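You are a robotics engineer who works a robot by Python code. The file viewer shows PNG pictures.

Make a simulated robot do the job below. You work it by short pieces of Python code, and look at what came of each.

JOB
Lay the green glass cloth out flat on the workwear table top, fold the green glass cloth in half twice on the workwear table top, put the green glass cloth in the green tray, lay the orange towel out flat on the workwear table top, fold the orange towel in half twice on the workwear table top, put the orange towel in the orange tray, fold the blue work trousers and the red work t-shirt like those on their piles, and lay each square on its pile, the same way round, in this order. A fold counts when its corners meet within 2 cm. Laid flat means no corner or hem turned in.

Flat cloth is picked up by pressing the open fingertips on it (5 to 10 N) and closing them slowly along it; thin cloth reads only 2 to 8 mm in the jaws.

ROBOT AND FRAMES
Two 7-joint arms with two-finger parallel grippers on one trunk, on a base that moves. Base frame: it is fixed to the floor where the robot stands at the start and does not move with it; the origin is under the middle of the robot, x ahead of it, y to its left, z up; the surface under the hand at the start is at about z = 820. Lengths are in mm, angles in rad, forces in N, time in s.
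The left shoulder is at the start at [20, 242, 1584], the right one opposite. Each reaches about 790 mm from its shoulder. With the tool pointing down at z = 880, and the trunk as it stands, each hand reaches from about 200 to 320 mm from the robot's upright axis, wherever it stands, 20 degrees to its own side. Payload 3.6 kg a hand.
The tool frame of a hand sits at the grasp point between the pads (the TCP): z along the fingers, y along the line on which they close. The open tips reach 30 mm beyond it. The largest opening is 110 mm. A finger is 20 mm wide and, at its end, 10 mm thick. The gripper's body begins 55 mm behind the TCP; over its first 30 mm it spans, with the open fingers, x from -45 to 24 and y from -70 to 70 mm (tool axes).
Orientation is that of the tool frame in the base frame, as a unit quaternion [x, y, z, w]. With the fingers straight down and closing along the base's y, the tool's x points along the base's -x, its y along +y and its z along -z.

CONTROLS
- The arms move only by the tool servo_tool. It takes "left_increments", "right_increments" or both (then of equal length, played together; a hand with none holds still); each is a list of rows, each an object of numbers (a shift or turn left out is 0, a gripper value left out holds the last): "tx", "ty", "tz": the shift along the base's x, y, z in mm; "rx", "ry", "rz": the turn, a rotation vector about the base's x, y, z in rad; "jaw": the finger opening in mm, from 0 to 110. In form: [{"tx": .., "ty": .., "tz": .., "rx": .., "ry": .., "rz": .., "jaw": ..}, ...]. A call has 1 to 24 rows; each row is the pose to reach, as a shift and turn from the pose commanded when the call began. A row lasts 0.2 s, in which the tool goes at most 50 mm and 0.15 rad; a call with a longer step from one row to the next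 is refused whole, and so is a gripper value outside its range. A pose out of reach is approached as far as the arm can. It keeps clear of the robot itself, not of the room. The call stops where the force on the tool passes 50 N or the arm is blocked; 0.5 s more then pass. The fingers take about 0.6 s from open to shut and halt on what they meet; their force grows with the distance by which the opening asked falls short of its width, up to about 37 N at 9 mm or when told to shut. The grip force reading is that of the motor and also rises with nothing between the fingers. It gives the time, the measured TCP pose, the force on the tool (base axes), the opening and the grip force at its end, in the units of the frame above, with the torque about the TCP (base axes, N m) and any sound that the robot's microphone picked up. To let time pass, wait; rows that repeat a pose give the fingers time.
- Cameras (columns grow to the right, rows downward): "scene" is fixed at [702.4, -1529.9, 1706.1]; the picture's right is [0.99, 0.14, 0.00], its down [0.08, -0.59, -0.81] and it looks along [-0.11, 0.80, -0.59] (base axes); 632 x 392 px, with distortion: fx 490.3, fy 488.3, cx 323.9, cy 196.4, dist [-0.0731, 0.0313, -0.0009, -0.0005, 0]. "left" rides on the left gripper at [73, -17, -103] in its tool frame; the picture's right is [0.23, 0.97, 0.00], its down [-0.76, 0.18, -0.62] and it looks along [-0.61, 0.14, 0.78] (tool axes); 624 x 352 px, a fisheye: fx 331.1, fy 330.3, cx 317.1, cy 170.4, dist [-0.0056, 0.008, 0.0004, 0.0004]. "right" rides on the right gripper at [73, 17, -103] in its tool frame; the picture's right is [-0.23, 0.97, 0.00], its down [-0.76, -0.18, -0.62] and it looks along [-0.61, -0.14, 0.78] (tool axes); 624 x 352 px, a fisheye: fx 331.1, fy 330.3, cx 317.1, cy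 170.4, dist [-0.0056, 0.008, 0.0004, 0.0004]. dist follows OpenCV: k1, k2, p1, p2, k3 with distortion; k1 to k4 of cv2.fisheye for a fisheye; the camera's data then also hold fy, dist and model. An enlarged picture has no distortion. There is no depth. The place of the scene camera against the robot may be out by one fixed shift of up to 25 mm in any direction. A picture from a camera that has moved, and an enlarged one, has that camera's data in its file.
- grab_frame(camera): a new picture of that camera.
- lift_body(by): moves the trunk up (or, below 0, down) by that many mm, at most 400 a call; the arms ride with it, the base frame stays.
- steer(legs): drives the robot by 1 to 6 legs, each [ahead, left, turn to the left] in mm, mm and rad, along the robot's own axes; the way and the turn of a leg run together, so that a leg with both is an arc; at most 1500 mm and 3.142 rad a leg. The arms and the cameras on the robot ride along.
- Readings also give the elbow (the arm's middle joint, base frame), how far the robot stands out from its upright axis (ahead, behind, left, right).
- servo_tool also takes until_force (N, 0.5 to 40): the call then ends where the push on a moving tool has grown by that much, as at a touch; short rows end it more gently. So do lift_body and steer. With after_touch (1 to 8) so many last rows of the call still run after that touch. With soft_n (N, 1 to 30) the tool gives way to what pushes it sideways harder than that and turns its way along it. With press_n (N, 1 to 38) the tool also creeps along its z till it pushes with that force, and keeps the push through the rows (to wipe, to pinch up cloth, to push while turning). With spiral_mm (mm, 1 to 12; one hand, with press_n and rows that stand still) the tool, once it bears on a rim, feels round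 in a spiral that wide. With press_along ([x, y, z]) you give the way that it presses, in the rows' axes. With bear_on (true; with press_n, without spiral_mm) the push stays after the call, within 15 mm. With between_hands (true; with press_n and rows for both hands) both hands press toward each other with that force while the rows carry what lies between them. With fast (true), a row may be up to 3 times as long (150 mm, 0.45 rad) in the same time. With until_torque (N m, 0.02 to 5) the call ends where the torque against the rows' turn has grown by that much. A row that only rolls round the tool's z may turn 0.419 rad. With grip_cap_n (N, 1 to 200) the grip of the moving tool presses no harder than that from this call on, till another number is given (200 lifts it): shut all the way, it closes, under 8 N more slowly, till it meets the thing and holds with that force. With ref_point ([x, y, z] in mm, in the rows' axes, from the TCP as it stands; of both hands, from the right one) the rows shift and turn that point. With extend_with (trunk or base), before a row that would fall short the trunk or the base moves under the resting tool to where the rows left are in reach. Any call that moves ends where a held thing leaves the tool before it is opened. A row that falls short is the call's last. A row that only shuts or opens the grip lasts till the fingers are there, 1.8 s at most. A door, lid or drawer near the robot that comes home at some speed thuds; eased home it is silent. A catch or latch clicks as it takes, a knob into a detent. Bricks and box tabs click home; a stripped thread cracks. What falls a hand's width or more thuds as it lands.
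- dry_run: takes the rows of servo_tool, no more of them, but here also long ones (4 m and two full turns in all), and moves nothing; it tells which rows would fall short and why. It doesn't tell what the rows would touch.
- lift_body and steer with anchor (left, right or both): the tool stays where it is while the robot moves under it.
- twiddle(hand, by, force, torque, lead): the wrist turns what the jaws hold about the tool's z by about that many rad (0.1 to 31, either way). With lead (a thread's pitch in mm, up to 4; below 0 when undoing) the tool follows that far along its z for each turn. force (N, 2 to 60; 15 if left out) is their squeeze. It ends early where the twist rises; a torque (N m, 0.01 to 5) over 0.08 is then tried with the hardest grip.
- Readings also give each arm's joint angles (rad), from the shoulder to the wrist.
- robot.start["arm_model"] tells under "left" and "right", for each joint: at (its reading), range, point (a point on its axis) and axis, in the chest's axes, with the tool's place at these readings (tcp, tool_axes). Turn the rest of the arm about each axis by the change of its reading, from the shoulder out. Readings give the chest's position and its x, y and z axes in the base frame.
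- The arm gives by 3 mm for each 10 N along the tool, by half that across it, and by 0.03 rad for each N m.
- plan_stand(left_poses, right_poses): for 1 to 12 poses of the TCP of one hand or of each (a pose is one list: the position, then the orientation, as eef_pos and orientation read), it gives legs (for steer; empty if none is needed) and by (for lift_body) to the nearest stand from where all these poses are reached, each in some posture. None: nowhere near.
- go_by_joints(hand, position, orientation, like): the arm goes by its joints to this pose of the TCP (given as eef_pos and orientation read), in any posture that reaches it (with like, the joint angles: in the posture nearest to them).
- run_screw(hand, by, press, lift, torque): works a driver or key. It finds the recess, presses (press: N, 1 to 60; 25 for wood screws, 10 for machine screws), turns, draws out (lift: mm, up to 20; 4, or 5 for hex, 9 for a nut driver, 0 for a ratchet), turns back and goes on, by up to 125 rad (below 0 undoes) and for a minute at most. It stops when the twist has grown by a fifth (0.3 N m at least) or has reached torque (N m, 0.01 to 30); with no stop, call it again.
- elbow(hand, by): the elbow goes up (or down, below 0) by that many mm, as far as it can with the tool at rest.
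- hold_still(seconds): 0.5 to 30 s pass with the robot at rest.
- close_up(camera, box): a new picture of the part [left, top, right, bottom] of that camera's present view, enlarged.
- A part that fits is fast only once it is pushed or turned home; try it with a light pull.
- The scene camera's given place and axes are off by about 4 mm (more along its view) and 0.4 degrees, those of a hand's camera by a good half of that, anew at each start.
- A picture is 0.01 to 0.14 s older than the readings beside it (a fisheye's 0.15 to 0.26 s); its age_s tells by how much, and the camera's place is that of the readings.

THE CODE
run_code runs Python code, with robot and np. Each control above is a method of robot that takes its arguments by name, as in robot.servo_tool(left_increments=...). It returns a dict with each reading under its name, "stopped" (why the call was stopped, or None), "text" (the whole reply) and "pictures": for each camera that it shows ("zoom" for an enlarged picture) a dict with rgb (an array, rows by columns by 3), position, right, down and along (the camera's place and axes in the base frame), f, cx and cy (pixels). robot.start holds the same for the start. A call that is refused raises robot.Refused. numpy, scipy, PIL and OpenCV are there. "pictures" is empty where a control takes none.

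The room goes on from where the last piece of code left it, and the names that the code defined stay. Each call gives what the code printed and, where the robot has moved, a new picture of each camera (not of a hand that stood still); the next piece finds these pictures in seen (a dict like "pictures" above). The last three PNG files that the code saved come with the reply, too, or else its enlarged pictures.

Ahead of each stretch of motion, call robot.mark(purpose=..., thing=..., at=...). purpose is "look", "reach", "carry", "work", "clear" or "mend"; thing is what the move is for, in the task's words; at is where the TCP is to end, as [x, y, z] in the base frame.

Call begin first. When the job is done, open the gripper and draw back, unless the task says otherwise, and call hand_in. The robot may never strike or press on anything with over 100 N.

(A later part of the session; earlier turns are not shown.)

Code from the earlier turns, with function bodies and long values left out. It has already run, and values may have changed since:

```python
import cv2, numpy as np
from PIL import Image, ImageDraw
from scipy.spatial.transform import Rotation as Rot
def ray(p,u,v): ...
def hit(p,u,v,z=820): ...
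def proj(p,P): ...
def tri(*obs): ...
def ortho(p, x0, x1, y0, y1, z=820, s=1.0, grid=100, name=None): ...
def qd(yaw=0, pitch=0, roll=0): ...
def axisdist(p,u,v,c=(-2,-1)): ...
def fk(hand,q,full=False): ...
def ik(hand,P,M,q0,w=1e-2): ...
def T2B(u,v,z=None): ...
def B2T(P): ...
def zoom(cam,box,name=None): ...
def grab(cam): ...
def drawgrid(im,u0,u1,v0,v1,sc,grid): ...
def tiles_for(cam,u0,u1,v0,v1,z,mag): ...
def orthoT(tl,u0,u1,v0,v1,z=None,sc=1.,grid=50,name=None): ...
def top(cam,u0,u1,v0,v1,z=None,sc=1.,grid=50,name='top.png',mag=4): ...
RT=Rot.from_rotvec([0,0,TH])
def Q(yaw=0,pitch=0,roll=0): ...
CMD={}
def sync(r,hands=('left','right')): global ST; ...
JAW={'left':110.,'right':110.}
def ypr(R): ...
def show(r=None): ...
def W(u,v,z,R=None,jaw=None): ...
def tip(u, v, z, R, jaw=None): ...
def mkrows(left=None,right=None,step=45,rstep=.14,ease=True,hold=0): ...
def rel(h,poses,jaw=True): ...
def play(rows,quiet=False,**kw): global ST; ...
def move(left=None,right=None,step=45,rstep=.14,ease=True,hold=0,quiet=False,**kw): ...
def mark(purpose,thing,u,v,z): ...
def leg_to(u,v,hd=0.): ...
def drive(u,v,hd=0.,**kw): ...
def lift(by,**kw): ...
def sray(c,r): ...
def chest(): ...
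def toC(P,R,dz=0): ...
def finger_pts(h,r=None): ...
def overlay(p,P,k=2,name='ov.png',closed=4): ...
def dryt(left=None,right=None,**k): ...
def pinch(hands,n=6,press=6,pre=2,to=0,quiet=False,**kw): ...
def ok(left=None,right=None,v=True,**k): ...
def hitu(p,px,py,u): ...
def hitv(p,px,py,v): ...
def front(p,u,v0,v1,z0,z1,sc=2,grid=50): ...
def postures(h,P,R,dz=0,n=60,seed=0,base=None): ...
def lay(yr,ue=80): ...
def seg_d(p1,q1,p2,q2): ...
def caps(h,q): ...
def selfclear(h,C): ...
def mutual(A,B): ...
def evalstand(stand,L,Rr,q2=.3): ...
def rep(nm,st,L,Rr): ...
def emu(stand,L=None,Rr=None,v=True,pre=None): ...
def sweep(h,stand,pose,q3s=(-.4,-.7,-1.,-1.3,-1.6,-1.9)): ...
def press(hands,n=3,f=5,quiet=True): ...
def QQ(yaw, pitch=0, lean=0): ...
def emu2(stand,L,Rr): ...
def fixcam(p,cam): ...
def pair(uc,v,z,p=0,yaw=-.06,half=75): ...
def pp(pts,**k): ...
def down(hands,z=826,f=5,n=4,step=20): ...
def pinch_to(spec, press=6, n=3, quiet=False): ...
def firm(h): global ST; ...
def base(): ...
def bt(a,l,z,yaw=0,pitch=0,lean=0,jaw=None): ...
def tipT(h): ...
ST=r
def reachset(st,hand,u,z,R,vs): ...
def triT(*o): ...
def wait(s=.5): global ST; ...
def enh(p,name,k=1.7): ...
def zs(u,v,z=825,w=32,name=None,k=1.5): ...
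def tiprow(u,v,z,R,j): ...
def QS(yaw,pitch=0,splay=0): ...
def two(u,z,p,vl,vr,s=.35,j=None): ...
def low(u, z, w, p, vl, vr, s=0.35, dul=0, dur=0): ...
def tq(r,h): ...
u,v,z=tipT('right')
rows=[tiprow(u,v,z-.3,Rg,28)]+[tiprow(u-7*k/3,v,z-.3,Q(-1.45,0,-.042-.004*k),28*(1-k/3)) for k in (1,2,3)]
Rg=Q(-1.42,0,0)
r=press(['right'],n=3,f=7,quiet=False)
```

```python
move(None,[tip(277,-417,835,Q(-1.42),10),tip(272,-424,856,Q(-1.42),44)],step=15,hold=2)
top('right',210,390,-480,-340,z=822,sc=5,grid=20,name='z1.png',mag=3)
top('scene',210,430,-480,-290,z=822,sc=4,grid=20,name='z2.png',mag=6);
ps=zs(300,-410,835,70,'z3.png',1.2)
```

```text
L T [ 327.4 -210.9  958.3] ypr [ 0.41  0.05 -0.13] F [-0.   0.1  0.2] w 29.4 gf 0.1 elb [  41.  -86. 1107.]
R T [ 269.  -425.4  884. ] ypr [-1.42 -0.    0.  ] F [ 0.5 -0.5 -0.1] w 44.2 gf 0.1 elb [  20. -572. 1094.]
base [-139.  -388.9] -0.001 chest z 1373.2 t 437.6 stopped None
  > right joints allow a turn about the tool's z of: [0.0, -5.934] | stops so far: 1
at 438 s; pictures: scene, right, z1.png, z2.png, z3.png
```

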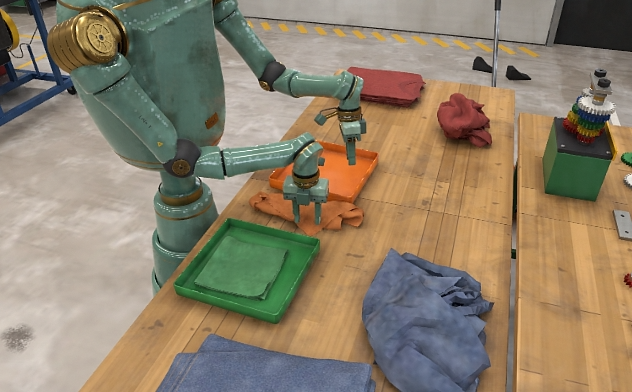

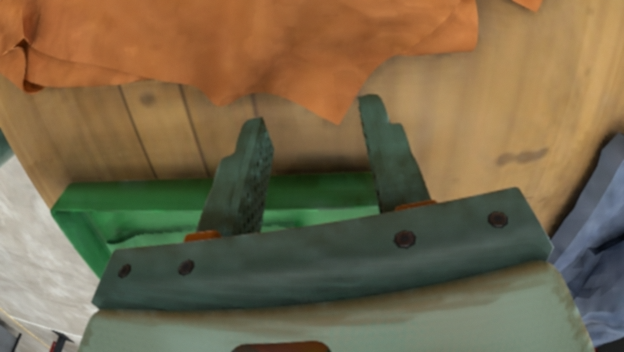

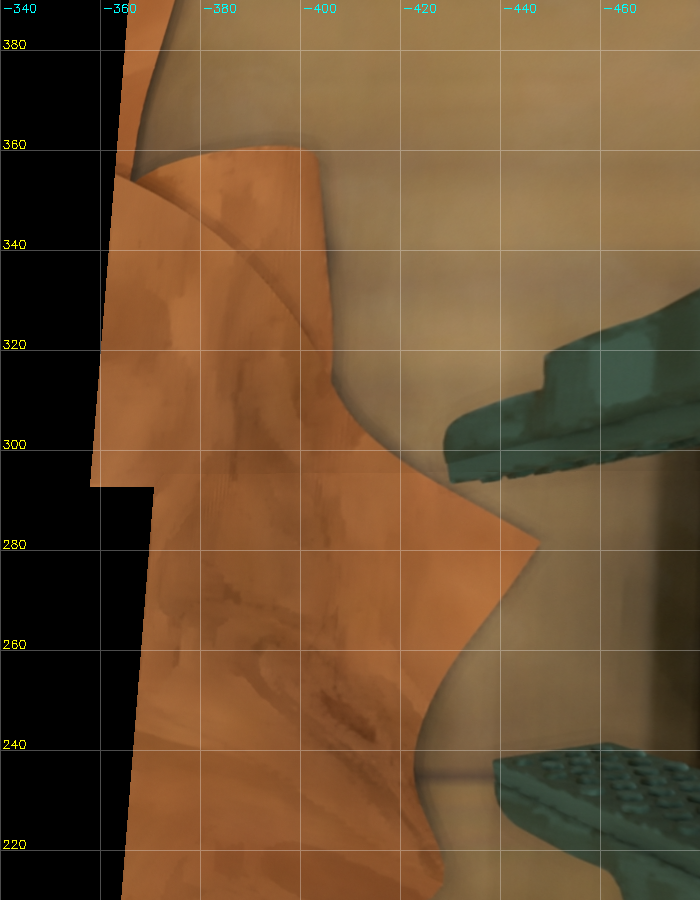

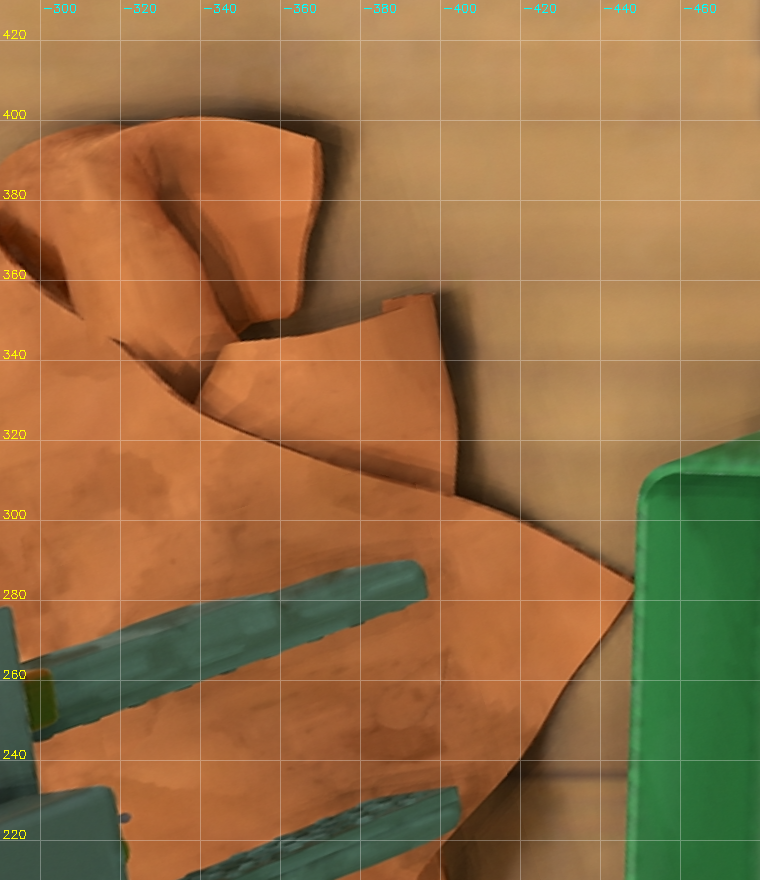

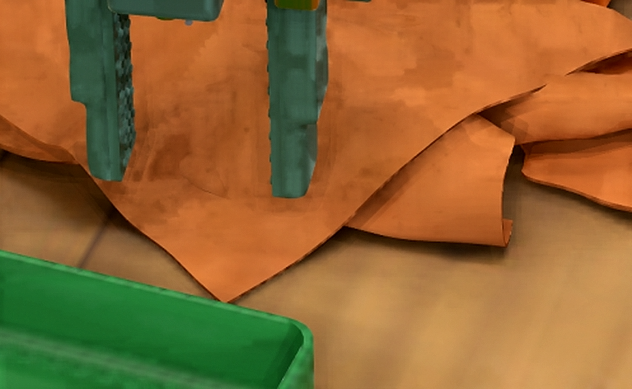

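```python
Rg=Q(0,0,.025)
R=[tip(278,-434,848,Q(-.7),34),tip(281,-435.5,836,Rg,30),tip(281,-435.5,823.5,Rg,30)]
if ok(None,R):
    move(None,R,step=20,quiet=True)
    r=press(['right'],n=3,f=8,quiet=False); print(tq(r,'right'),np.round(ypr(Rot.from_quat(r['right_orientation'])),3))
    r=play({'right':[(CMD['right'][0],CMD['right'][1],30.)]*4},press_n=8,soft_n=2); print(tq(r,'right'),RT.inv().apply(Rot.from_quat(r['right_orientation']).apply([0,1,0])))
    enh(zoom('right',[220,20,420,220]),'z1.png',1.3)
```

```text
L T [ 327.1 -211.1  958.4] ypr [ 0.41  0.05 -0.13] F [ 0.4 -0.2  0.4] w 29.4 gf 0.1 elb [  41.  -86. 1107.]
R T [ 279.8 -436.1  851.3] ypr [ 0.01 -0.    0.03] F [-0.7 -1.3  7.3] w 30.0 gf 0.1 elb [  58. -614. 1109.]
base [-139.  -388.9] -0.001 chest z 1373.7 t 441.4 stopped None
  > right joints allow a turn about the tool's z of: [1.745, -4.363] | stops so far: 1
(array([-0.14,  0.02, -0.01]), array([ 0.7, -1.1, -7.3])) [ 0.01 -0.    0.03]
L T [ 327.1 -211.1  958.6] ypr [ 0.41  0.05 -0.13] F [-0.6 -0.9 -0.7] w 29.4 gf 0.0 elb [  41.  -86. 1107.]
R T [ 279.7 -436.2  851.3] ypr [ 0.01 -0.    0.03] F [ 0.3 -1.   9. ] w 30.0 gf 0.2 elb [  58. -614. 1109.]
base [-138.9 -388.9] -0.001 chest z 1373.7 t 442.4 stopped None
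  > right joints allow a turn about the tool's z of: [1.745, -4.363] | stops so far: 1
(array([-0.13,  0.07,  0.  ]), array([-0.3, -0.7, -9. ])) [-0.01  1.    0.03]
at 442 s; pictures: scene, right, z1.png
```

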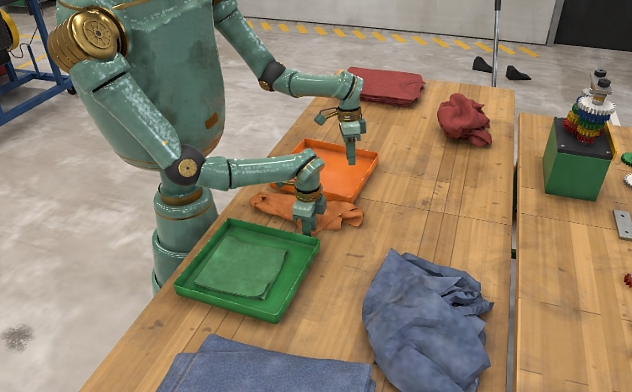

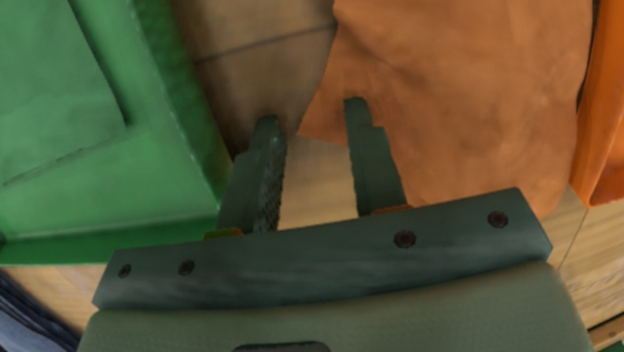

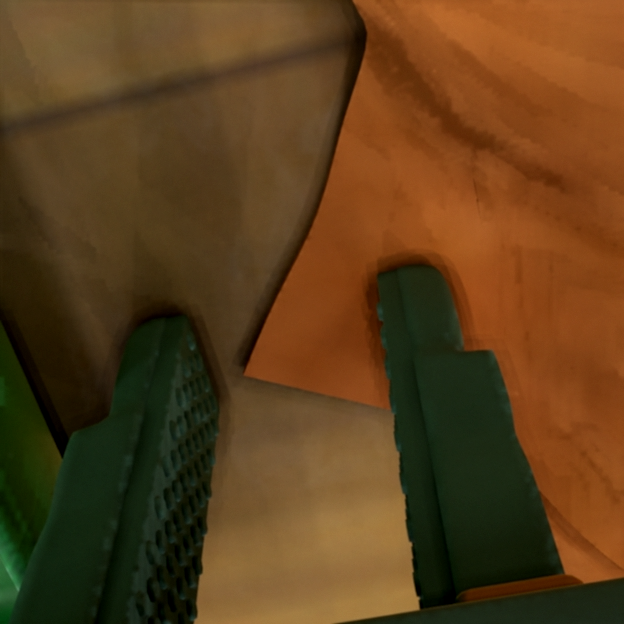

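```python
u,v,z=tipT('right')
rows=[tiprow(u,v+.5*k,z,Q(0,0,.032+.004*k),30*(1-k/5)) for k in (1,2,3,4,5)]
r=play({'right':rows+[rows[-1]]},press_n=8)
enh(zoom('right',[220,20,420,220]),'z1.png',1.3)
ps=zs(300,-410,835,70,'z2.png',1.2)
```

```text
L T [ 327.1 -211.1  958.5] ypr [ 0.41  0.05 -0.13] F [-0.2  0.5 -0.6] w 29.4 gf 0.0 elb [  41.  -86. 1107.]
R T [ 279.8 -433.8  850.7] ypr [-0.   -0.    0.05] F [-0.6 -0.2  8.5] w 1.8 gf 37.4 elb [  59. -616. 1110.]
base [-139.  -388.9] -0.001 chest z 1373.7 t 443.8 stopped None
  > right joints allow a turn about the tool's z of: [1.745, -4.363] | stops so far: 1
at 444 s; pictures: scene, right, z1.png, z2.png
```

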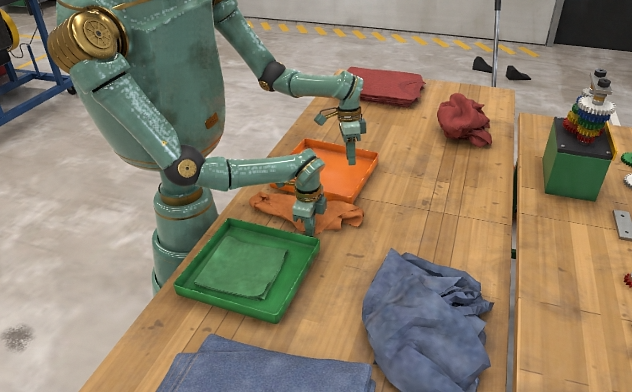

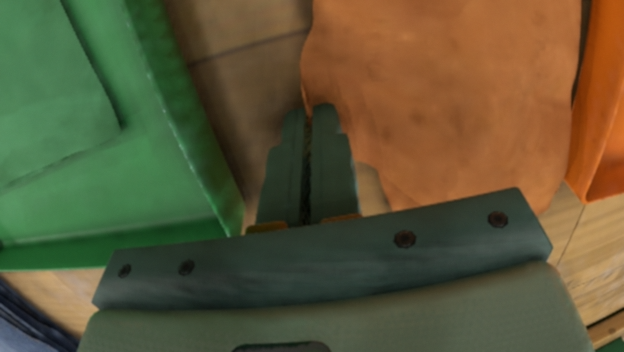

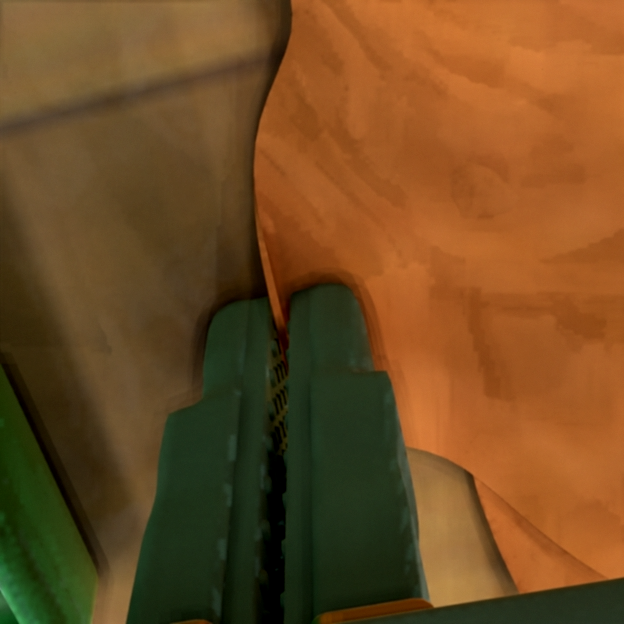

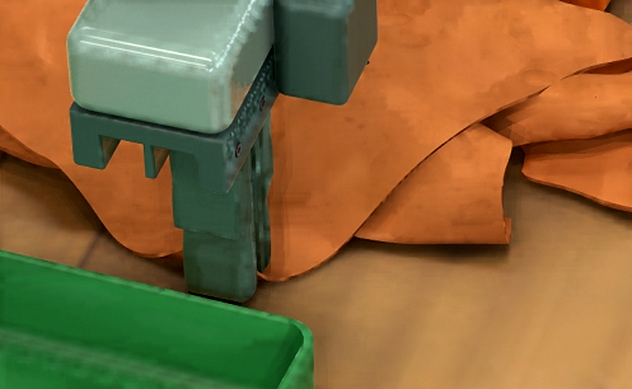

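```python
mark('carry','orange towel',280,110,1310)
R=[tip(280,-425,880,Q(-.2)),tip(290,-420,1020,QQ(-.7,.3,0)),tip(320,-450,1170,QQ(-1.1,.65,0)),tip(350,-480,1300,QQ(-1.2,.95,0))]
L=[tip(300,-190,950,QQ(.7,.2,-.1),35),tip(240,-150,990,QQ(1.1,.5,-.3),45)]
if ok(L,R):
    move(L,R,step=40)
    print(grab('scene')['age_s'] if 'age_s' in grab('scene') else '')
```

```text
L T [ 225.4 -141.  1015.6] ypr [ 1.16 -0.06 -0.58] F [ 0.7  0.  -0.5] w 44.7 gf 0.1 elb [-139.  -46. 1080.]
R T [ 323.6 -481.7 1316.1] ypr [-1.35  0.3   0.91] F [-0.2 -0.  -0.8] w 1.7 gf 36.9 elb [  95. -541. 1155.]
base [-139.  -388.9] -0.001 chest z 1372.2 t 447.5 stopped None
  > left joints allow a turn about the tool's z of: [5.585, -1.222] | right joints allow a turn about the tool's z of: [0.0, -5.76] | stops so far: 1
0.048
at 448 s; pictures: scene, right, left
```

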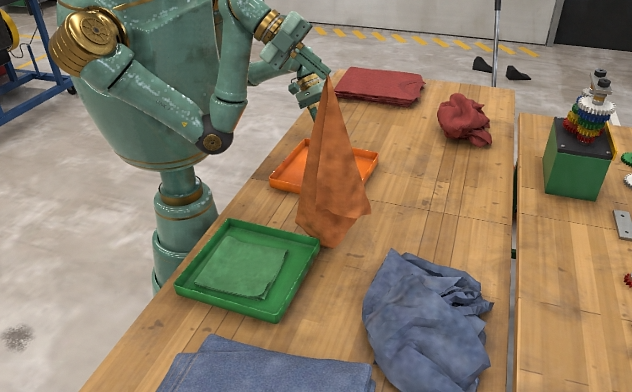

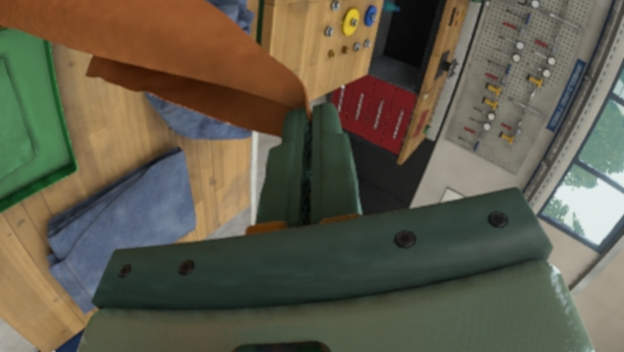

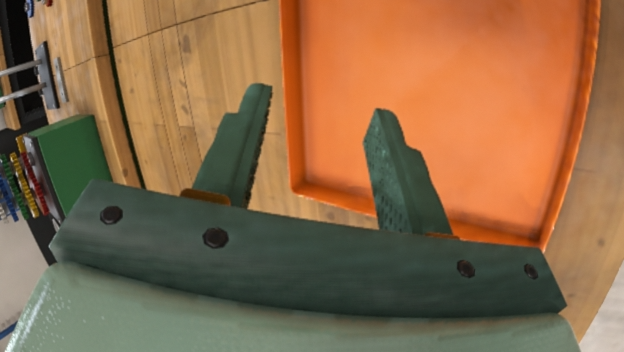

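```python
wait(1.0)
p=zoom('scene',[270,70,400,265]); Image.fromarray(p['rgb']).save('z1.png'); ps0=p
ps=zoom('scene',[285,175,385,260]); enh(ps,'z2.png',1.15)
pr=zoom('right',[0,0,340,200]); enh(pr,'z3.png',1.3)
```

```text
at 455 s; pictures: scene, z1.png, z2.png, z3.png
```

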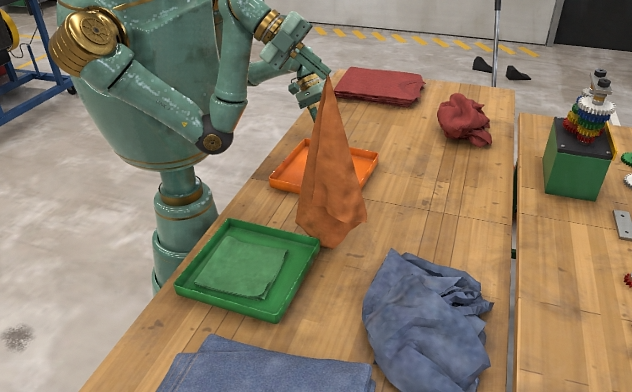

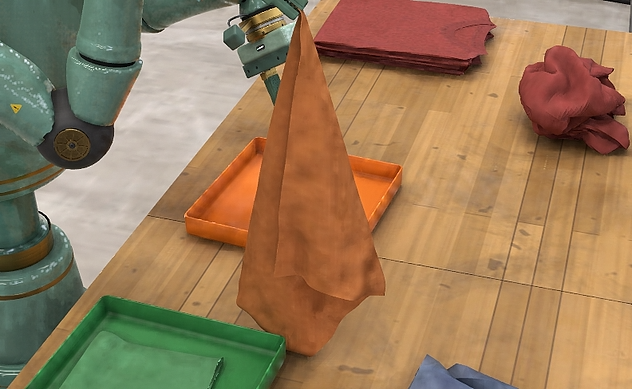

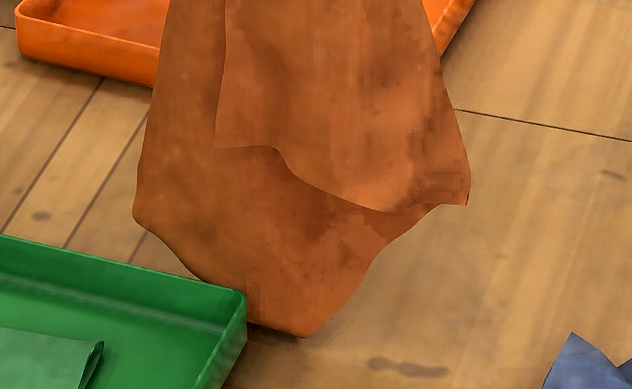

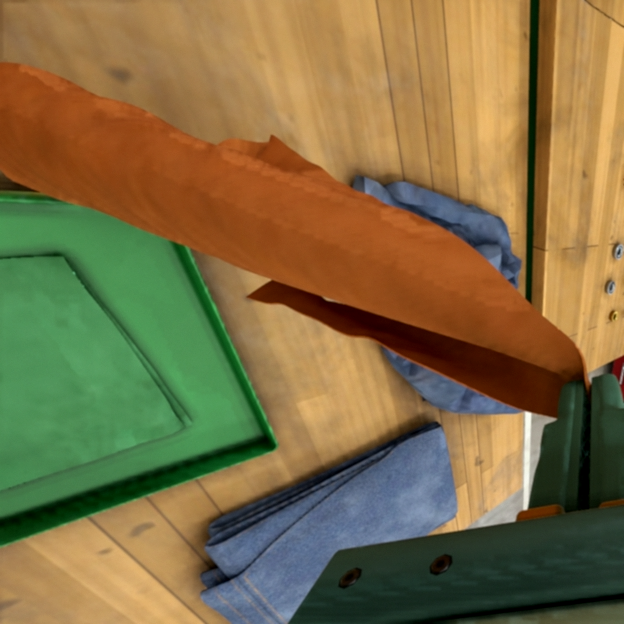

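```python
print('flap corner',triT((ps,216,148),(pr,248,296)))
print('grip',tipT('right'))
for nm,(a,b) in dict(bottom=(305,337),leftfold=(133,215),rightfold=(468,203)).items():
    print(nm,[hitv(ps,a,b,vv).round(0) for vv in (-520,-480,-440)])
print('other corner ray',[B2T(hit(pr,272,135,zz)).round(0) for zz in (960,990,1020)])
print('near fold ray',[B2T(hit(pr,0,120,zz)).round(0) for zz in (900,940,980)])
```

```text
flap corner (array([ 323.7, -524.4,  985.8]), array([0.7, 0.7]))
grip [ 347.85 -481.75 1298.18]
bottom [array([ 370., -520.,  863.]), array([ 358., -480.,  825.]), array([ 345., -440.,  787.])]
leftfold [array([ 272., -520.,  925.]), array([ 255., -480.,  890.]), array([ 238., -440.,  855.])]
rightfold [array([ 457., -520.,  978.]), array([ 448., -480.,  945.]), array([ 440., -440.,  913.])]
other corner ray [array([ 385., -423.,  960.]), array([ 374., -421.,  990.]), array([ 363., -420., 1020.])]
near fold ray [array([ 265., -435.,  900.]), array([ 262., -433.,  940.]), array([ 259., -430.,  980.])]
at 455 s; pictures: none, as the robot has not moved
```

```python
def RZ(a): return Rot.from_rotvec([0,0,a])
bu,bv,hd=base()
Rr=RZ(1.4)*QQ(-1.2,.95,0); Rl=RZ(.35)*QS(1.57,0,-1.4)
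R=[tip(bu+480,bv-70,1335,RZ(.7)*QQ(-1.2,.95,0)),tip(bu+470,bv-40,1350,Rr)]
L=[tip(bu+370,bv+200,1020,RZ(.2)*QS(1.4,.2,-.8),50),tip(bu+370,bv+110,1045,Rl,55)]
L2=L+[tip(bu+412,bv-25,1045,Rl,55)]
print(ok(L2,R))
```

```text
True
at 455 s; pictures: scene
```

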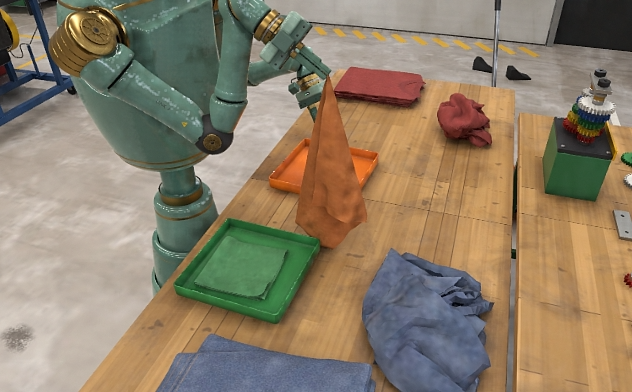

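```python
mark('reach','orange towel',bu+400,bv+5,1045)
move(L,R,step=35); wait(1.5)
pl=zoom('left',[100,0,520,260]); enh(pl,'z1.png',1.2)
ps=zoom('scene',[250,120,390,240]); enh(ps,'z2.png',1.15)
pr=zoom('right',[0,0,340,200]); enh(pr,'z3.png',1.3)
```

```text
L T [ 219.7 -250.7 1049.5] ypr [ 1.93 -1.4   0.01] F [-0.5 -0.4  0. ] w 54.6 gf 0.0 elb [-133. -105. 1065.]
R T [ 326.5 -455.1 1364.1] ypr [0.05 0.3  0.92] F [ 0.3  0.1 -0.1] w 1.7 gf 36.6 elb [ 164. -664. 1226.]
base [-138.9 -388.9] -0.001 chest z 1372.6 t 458.9 stopped None
  > left joints allow a turn about the tool's z of: [1.571, -1.745] | right joints allow a turn about the tool's z of: [2.443, -5.061] | stops so far: 1
at 462 s; pictures: scene, right, left, z1.png, z2.png, z3.png
```

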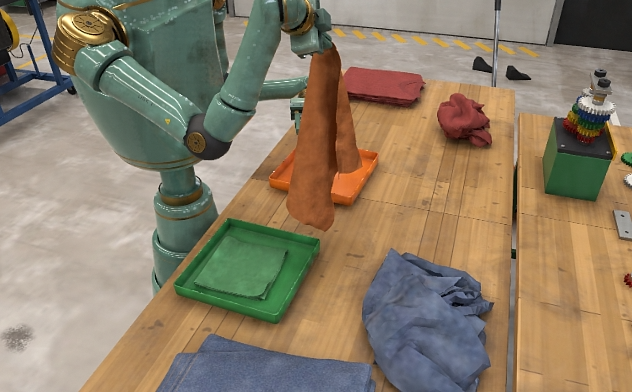

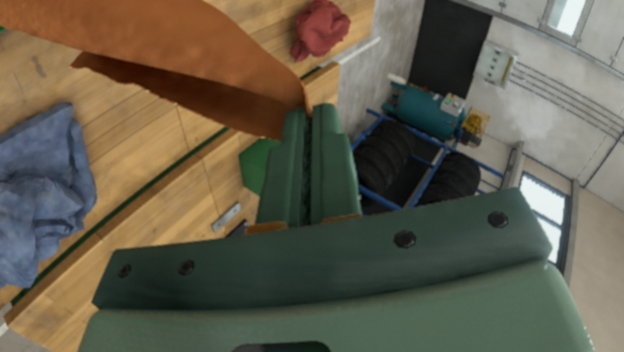

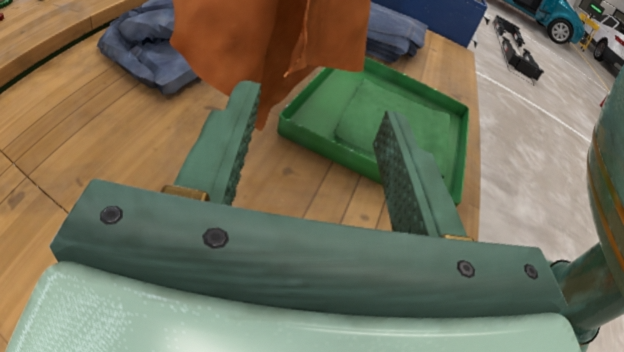

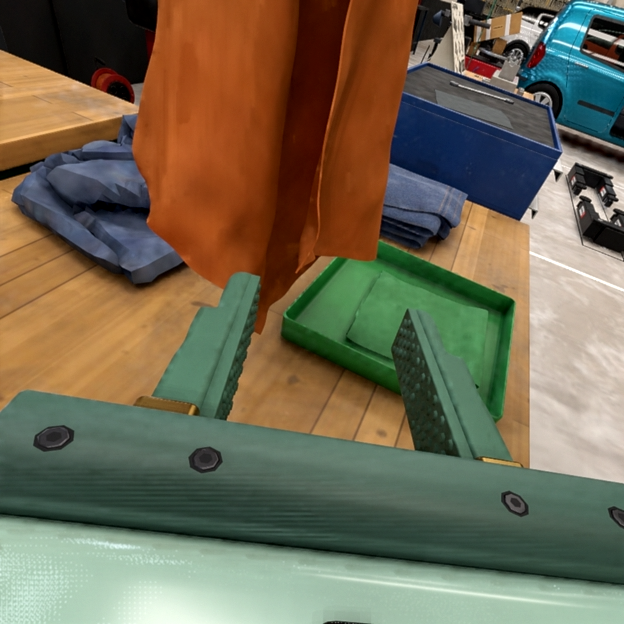

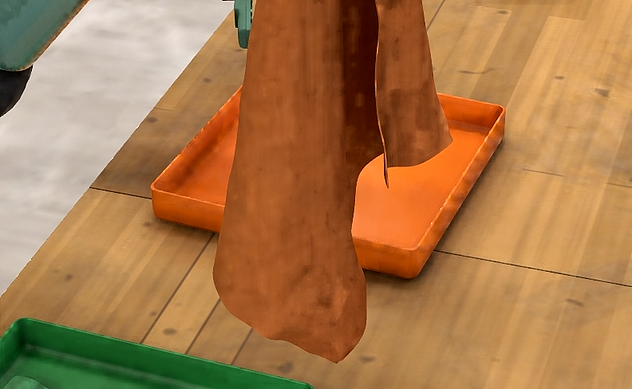

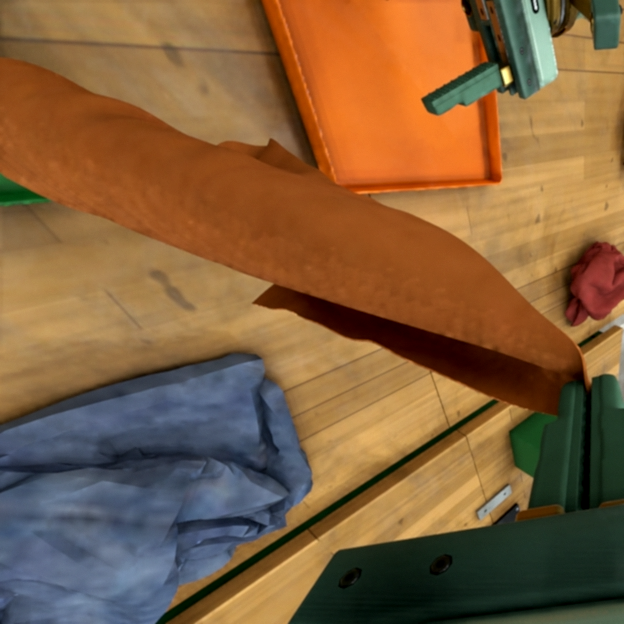

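```python
X=triT((pl,298,271),(pr,272,139)); print(X)
for q in[(318,256),(377,258)]: print([B2T(hit(pl,*q,zz)).round(0) for zz in (1030,1000,970)])
for q in[(318,210),(335,80)]: print(hitv(pl,*q,X[0][1]).round(0))
print('body',[hitv(pl,270,250,vv).round(0) for vv in (-400,-430,-460)],'far fold',hitv(pl,135,150,-335).round(0))
```

```text
(array([ 283.2, -378. ,  989.7]), array([1.2, 1.2]))
[array([ 259., -338., 1030.]), array([ 274., -388., 1000.]), array([ 288., -439.,  970.])]
[array([ 232., -361., 1030.]), array([ 239., -418., 1000.]), array([ 245., -475.,  970.])]
[ 277. -378. 1034.]
[ 282. -378. 1096.]
body [array([ 314., -400.,  982.]), array([ 327., -430.,  963.]), array([ 341., -460.,  943.])] far fold [ 367. -335. 1046.]
at 462 s; pictures: none, as the robot has not moved
```

```python
Rl=RZ(.02)*QS(1.57,0,-1.45)
L=[tip(272,-335,1012,Rl,44),tip(276,-398,1007,Rl,38)]
if ok(L,None):
    move(L,None,step=25,hold=1)
    enh(zoom('left',[200,0,450,220]),'z1.png',1.2)
```

```text
L T [ 274.7 -366.8 1009.4] ypr [ 1.57 -1.46 -0.02] F [-0.3 -0.9 -0.6] w 37.6 gf 0.1 elb [ -14. -153. 1077.]
R T [ 326.7 -455.2 1364. ] ypr [0.05 0.3  0.92] F [ 0.8 -0.2 -0.5] w 1.7 gf 36.8 elb [ 164. -664. 1226.]
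base [-138.9 -388.9] -0.001 chest z 1372.9 t 467.1 stopped None
  > left joints allow a turn about the tool's z of: [1.571, -1.571] | stops so far: 1
at 467 s; pictures: scene, left, z1.png
```

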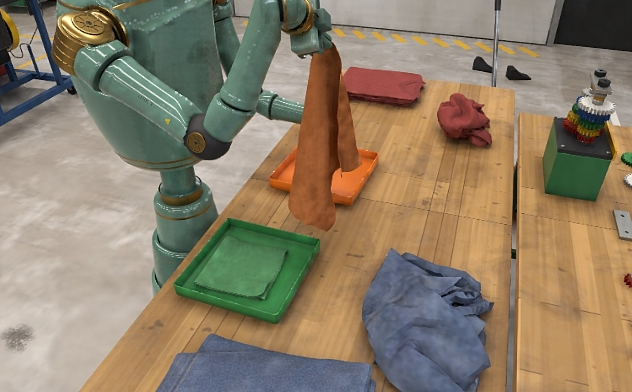

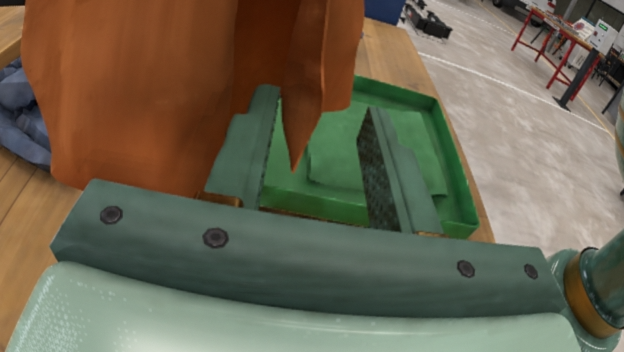

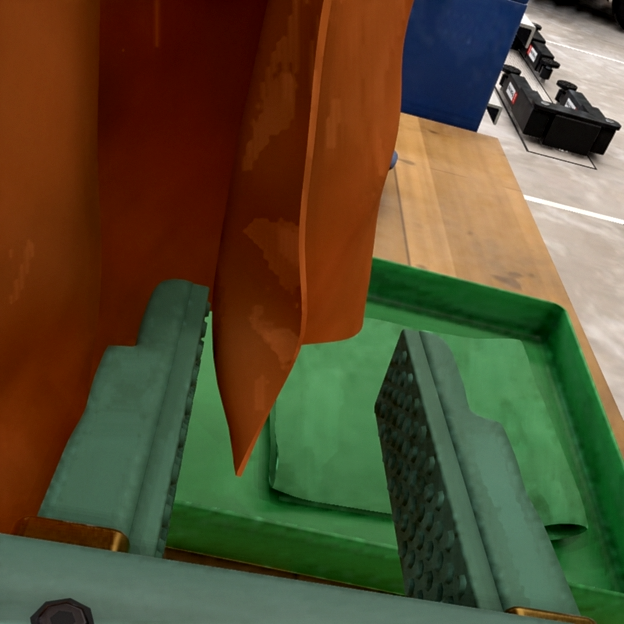

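```python
play({'left':[(CMD['left'][0],CMD['left'][1],0.)]},quiet=True); print(ST['left_grip_width'],ST['left_gripper_force'])
bu,bv,hd=base()
L=[tip(bu+447,bv+77,1038,QS(1.55,.25,-1.05)),tip(bu+478,bv+151,1115,QS(1.5,.5,-.6)),tip(bu+505,bv+170,1240,QS(1.45,.8,-.15))]
R=[tip(bu+480,bv-90,1320,RZ(1.0)*QQ(-1.2,.92)),tip(bu+495,bv-140,1280,RZ(.65)*QQ(-1.2,.88)),tip(bu+505,bv-170,1240,QS(-1.45,.8,.35))]
if ST['left_grip_width']>1 and ok(L,R):
    mark('work','orange towel',bu+505,bv+170,1260)
    move(L,R,step=35,hold=2)
    ps=zoom('scene',[250,40,420,250]); enh(ps,'z1.png',1.15)
```

```text
1.8 37.2
L T [ 346.4 -212.7 1260.1] ypr [ 1.38 -0.02 -0.81] F [-0.  -1.  -0.6] w 1.8 gf 36.6 elb [  99.  -32. 1172.]
R T [ 346.5 -569.1 1256.9] ypr [-1.24 -0.15  0.85] F [0.9 0.1 0.8] w 1.6 gf 37.0 elb [  82. -684. 1130.]
base [-139.  -388.9] -0.001 chest z 1372.3 t 471.7 stopped None
  > left joints allow a turn about the tool's z of: [6.109, -0.524] | right joints allow a turn about the tool's z of: [0.524, -5.76] | stops so far: 1
at 472 s; pictures: scene, right, left, z1.png
```

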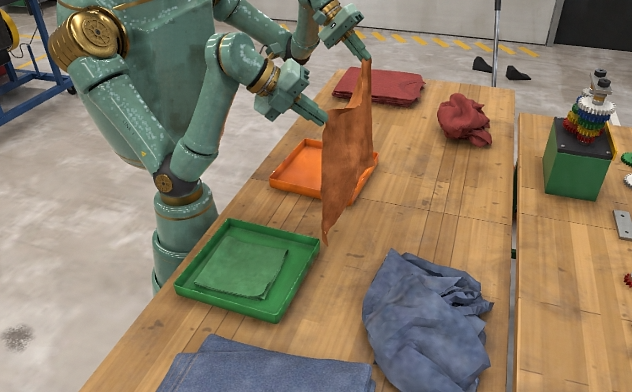

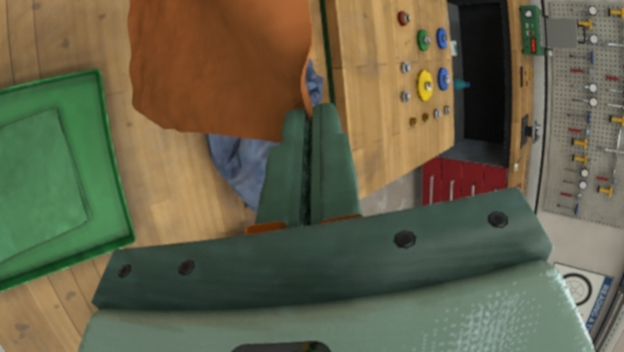

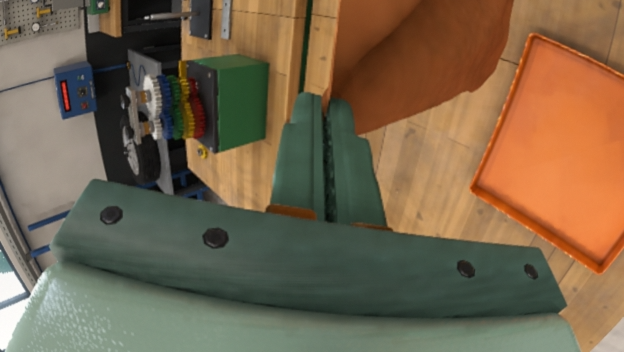

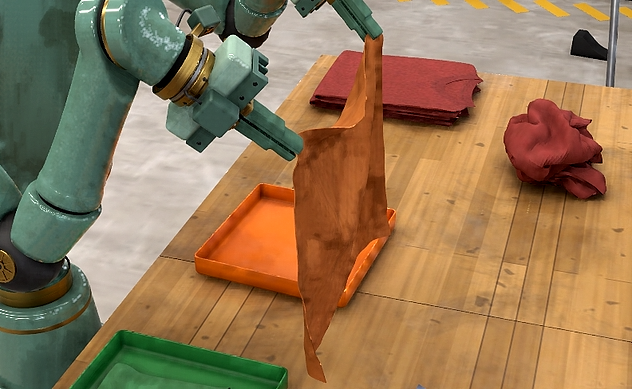

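```python
def spread(maxd=20,f=2.,back=3):
    rows={h:[(CMD[h][0]+RT.apply([0,sg*d,0]),CMD[h][1],JAW[h]) for d in np.arange(2.5,maxd+.1,2.5)] for h,sg in(('left',1),('right',-1))}
    r=play(rows,quiet=True,until_force=f); sync(r)
    print('sep',np.linalg.norm(tipT('left')-tipT('right')).round(1),r['stopped'],RT.inv().apply(r['left_force']).round(1),RT.inv().apply(r['right_force']).round(1))
spread(20,2.)
ps=zoom('scene',[250,40,420,250]); enh(ps,'z1.png',1.15)
```

```text
sep 367.1 stopped in row 7 (left hand): the force on the tool changed by as much as was asked; the commanded pose now lies on the row's line, as far along as the tool got [ 0.1 -1.3  0.7] [-0.5  2.1  0.5]
at 477 s; pictures: scene, right, left, z1.png
```

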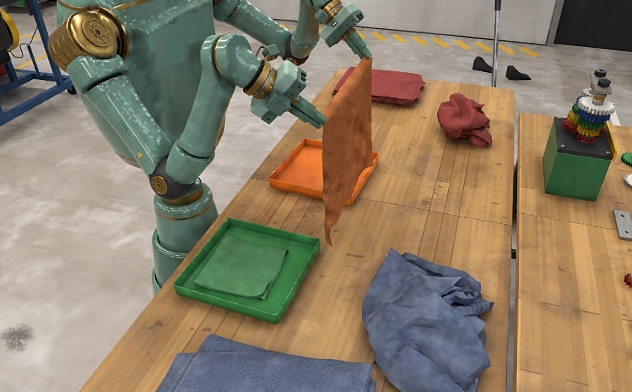

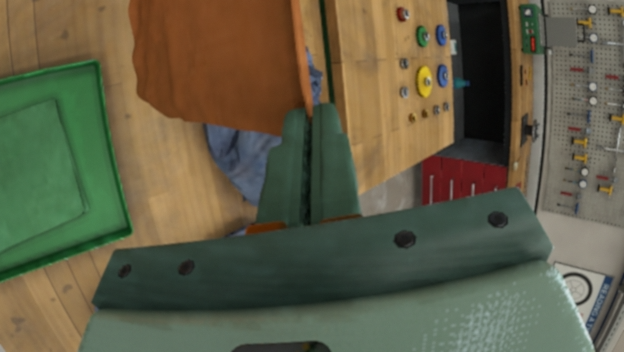

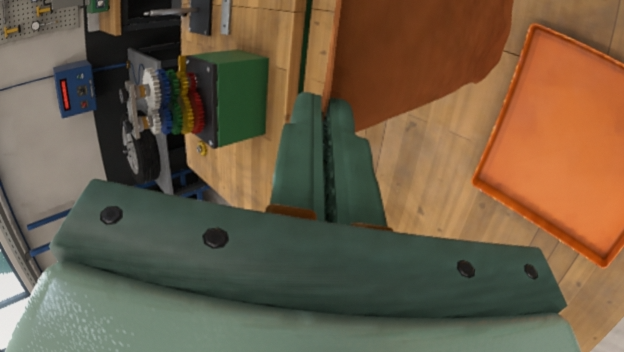

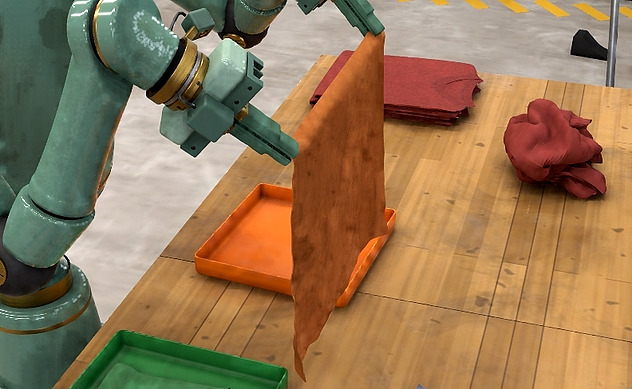

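```python
mark('carry','orange towel',400,388,1200)
print(tipT('left'),tipT('right'))
drive(-205,203,0); wait(1.0)
print(tipT('left'),tipT('right'))
pl=zoom('left',[330,0,560,200]); enh(pl,'z1.png',1.2)
pr=zoom('right',[80,0,310,200]); enh(pr,'z2.png',1.3)
ps=zoom('scene',[300,0,420,150]); enh(ps,'z3.png',1.15)
```

```text
[ 366.63 -204.4  1238.69] [ 364.44 -571.53 1238.31]
L T [ 278.7  392.3 1259.1] ypr [ 1.38 -0.02 -0.81] F [-0.2 -2.  -0.9] w 1.8 gf 36.7 elb [  25.  570. 1171.]
R T [ 280.9    7.1 1257. ] ypr [-1.23 -0.15  0.85] F [-0.2  1.  -0.3] w 1.6 gf 37.0 elb [  14. -101. 1130.]
base [-208.   197.2] 0.004 chest z 1372.4 t 481.3 stopped None
  > stops so far: 1
[ 299.9   387.86 1238.49] [ 300.97   17.66 1237.55]
at 482 s; pictures: scene, right, left, z1.png, z2.png, z3.png
```

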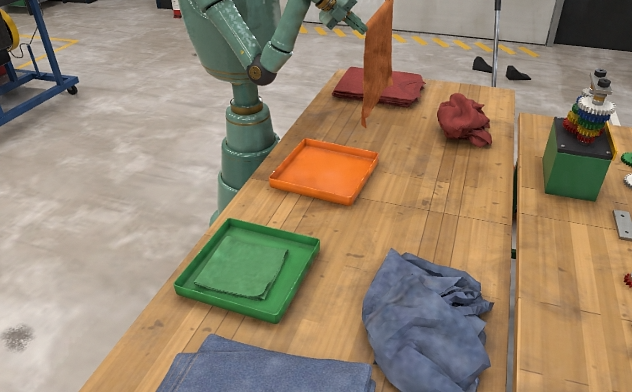

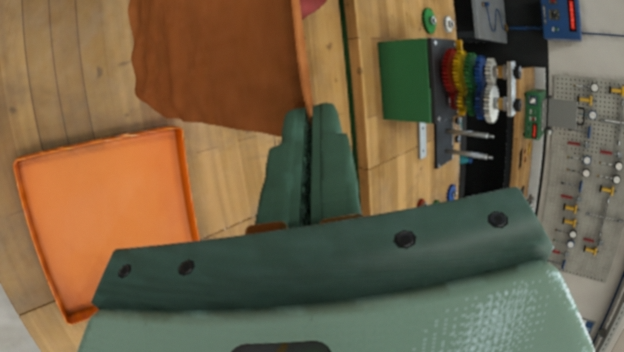

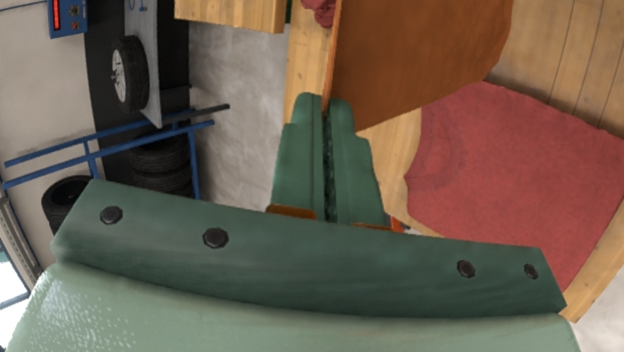

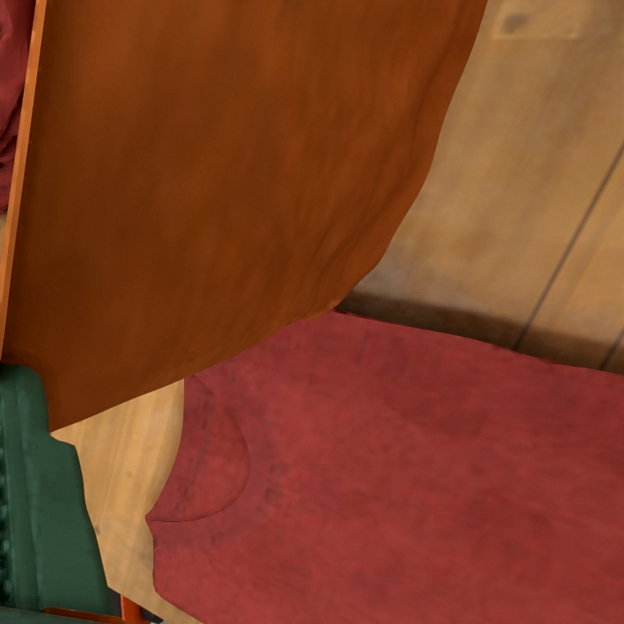

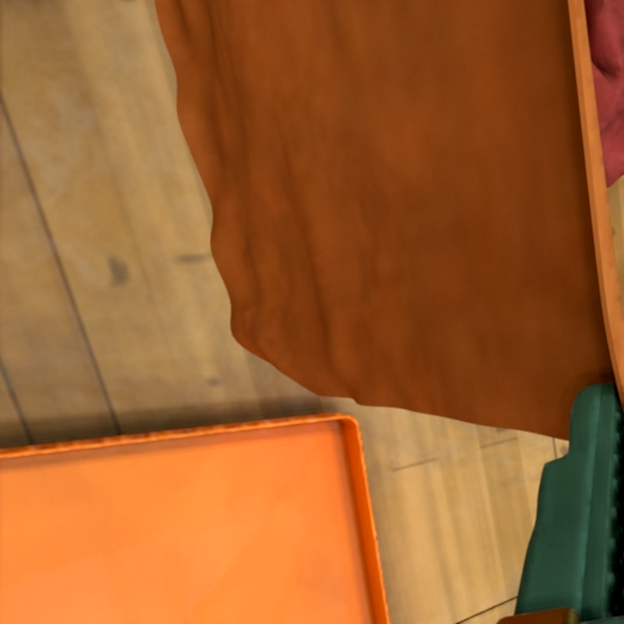

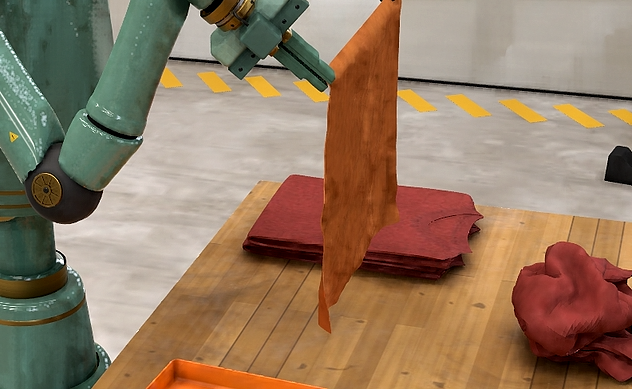

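```python
print('R bottom',triT((ps,331,333),(pr,234,337)))
print('R edge',[hitu(pr,a,b,303).round(0) for a,b in[(565,438),(430,413),(320,395)]])
print('L edge',[hitu(pl,a,b,303).round(0) for a,b in[(60,428),(185,378),(330,311),(378,265)]])
```

```text
R bottom (array([304.9,  46.8, 901.2]), array([6.6, 6.6]))
R edge [array([ 303.,    9., 1209.]), array([ 303.,   12., 1129.]), array([ 303.,   14., 1014.])]
L edge [array([ 303.,  403., 1201.]), array([ 303.,  400., 1129.]), array([303., 389., 987.]), array([303., 370., 932.])]
at 482 s; pictures: none, as the robot has not moved
```

```python
path=[(412,1188,.78),(388,1153,.7),(352,1130,.66),(235,1012,.42),(132,900,.17),(82,850,.05),(50,829,0)]
vs=[383,383,383,384,386,387,387]
L=[tip(u,v,z,QS(1.45,p,-.15*p)) for (u,z,p),v in zip(path,vs)]
R=[tip(u,v-366.5,z,QS(-1.45,p,.15+.25*p)) for (u,z,p),v in zip(path,vs)]
if ok(L,R):
    mark('work','orange towel',50,387,859)
    move(L[:1],R[:1],step=35,quiet=True)
    move(L[1:],R[1:],step=32,hold=1)
    top('scene',-20,480,-40,440,sc=2,name='z1.png')
```

```text
L T [ 49.9 387.  860.2] ypr [1.45 0.   0.  ] F [ 0.4 -1.1 -0.5] w 1.8 gf 36.9 elb [-174.  568. 1089.]
R T [ 50.8  17.  860.4] ypr [-1.45 -0.15  0.02] F [-0.8  0.6  0.9] w 1.6 gf 37.4 elb [-227.  -84. 1066.]
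base [-208.  197.] 0.004 chest z 1374.3 t 488.2 stopped None
  > left joints allow a turn about the tool's z of: [6.283, -0.698] | right joints allow a turn about the tool's z of: [0.698, -6.109] | stops so far: 1
at 488 s; pictures: scene, right, left, z1.png
```

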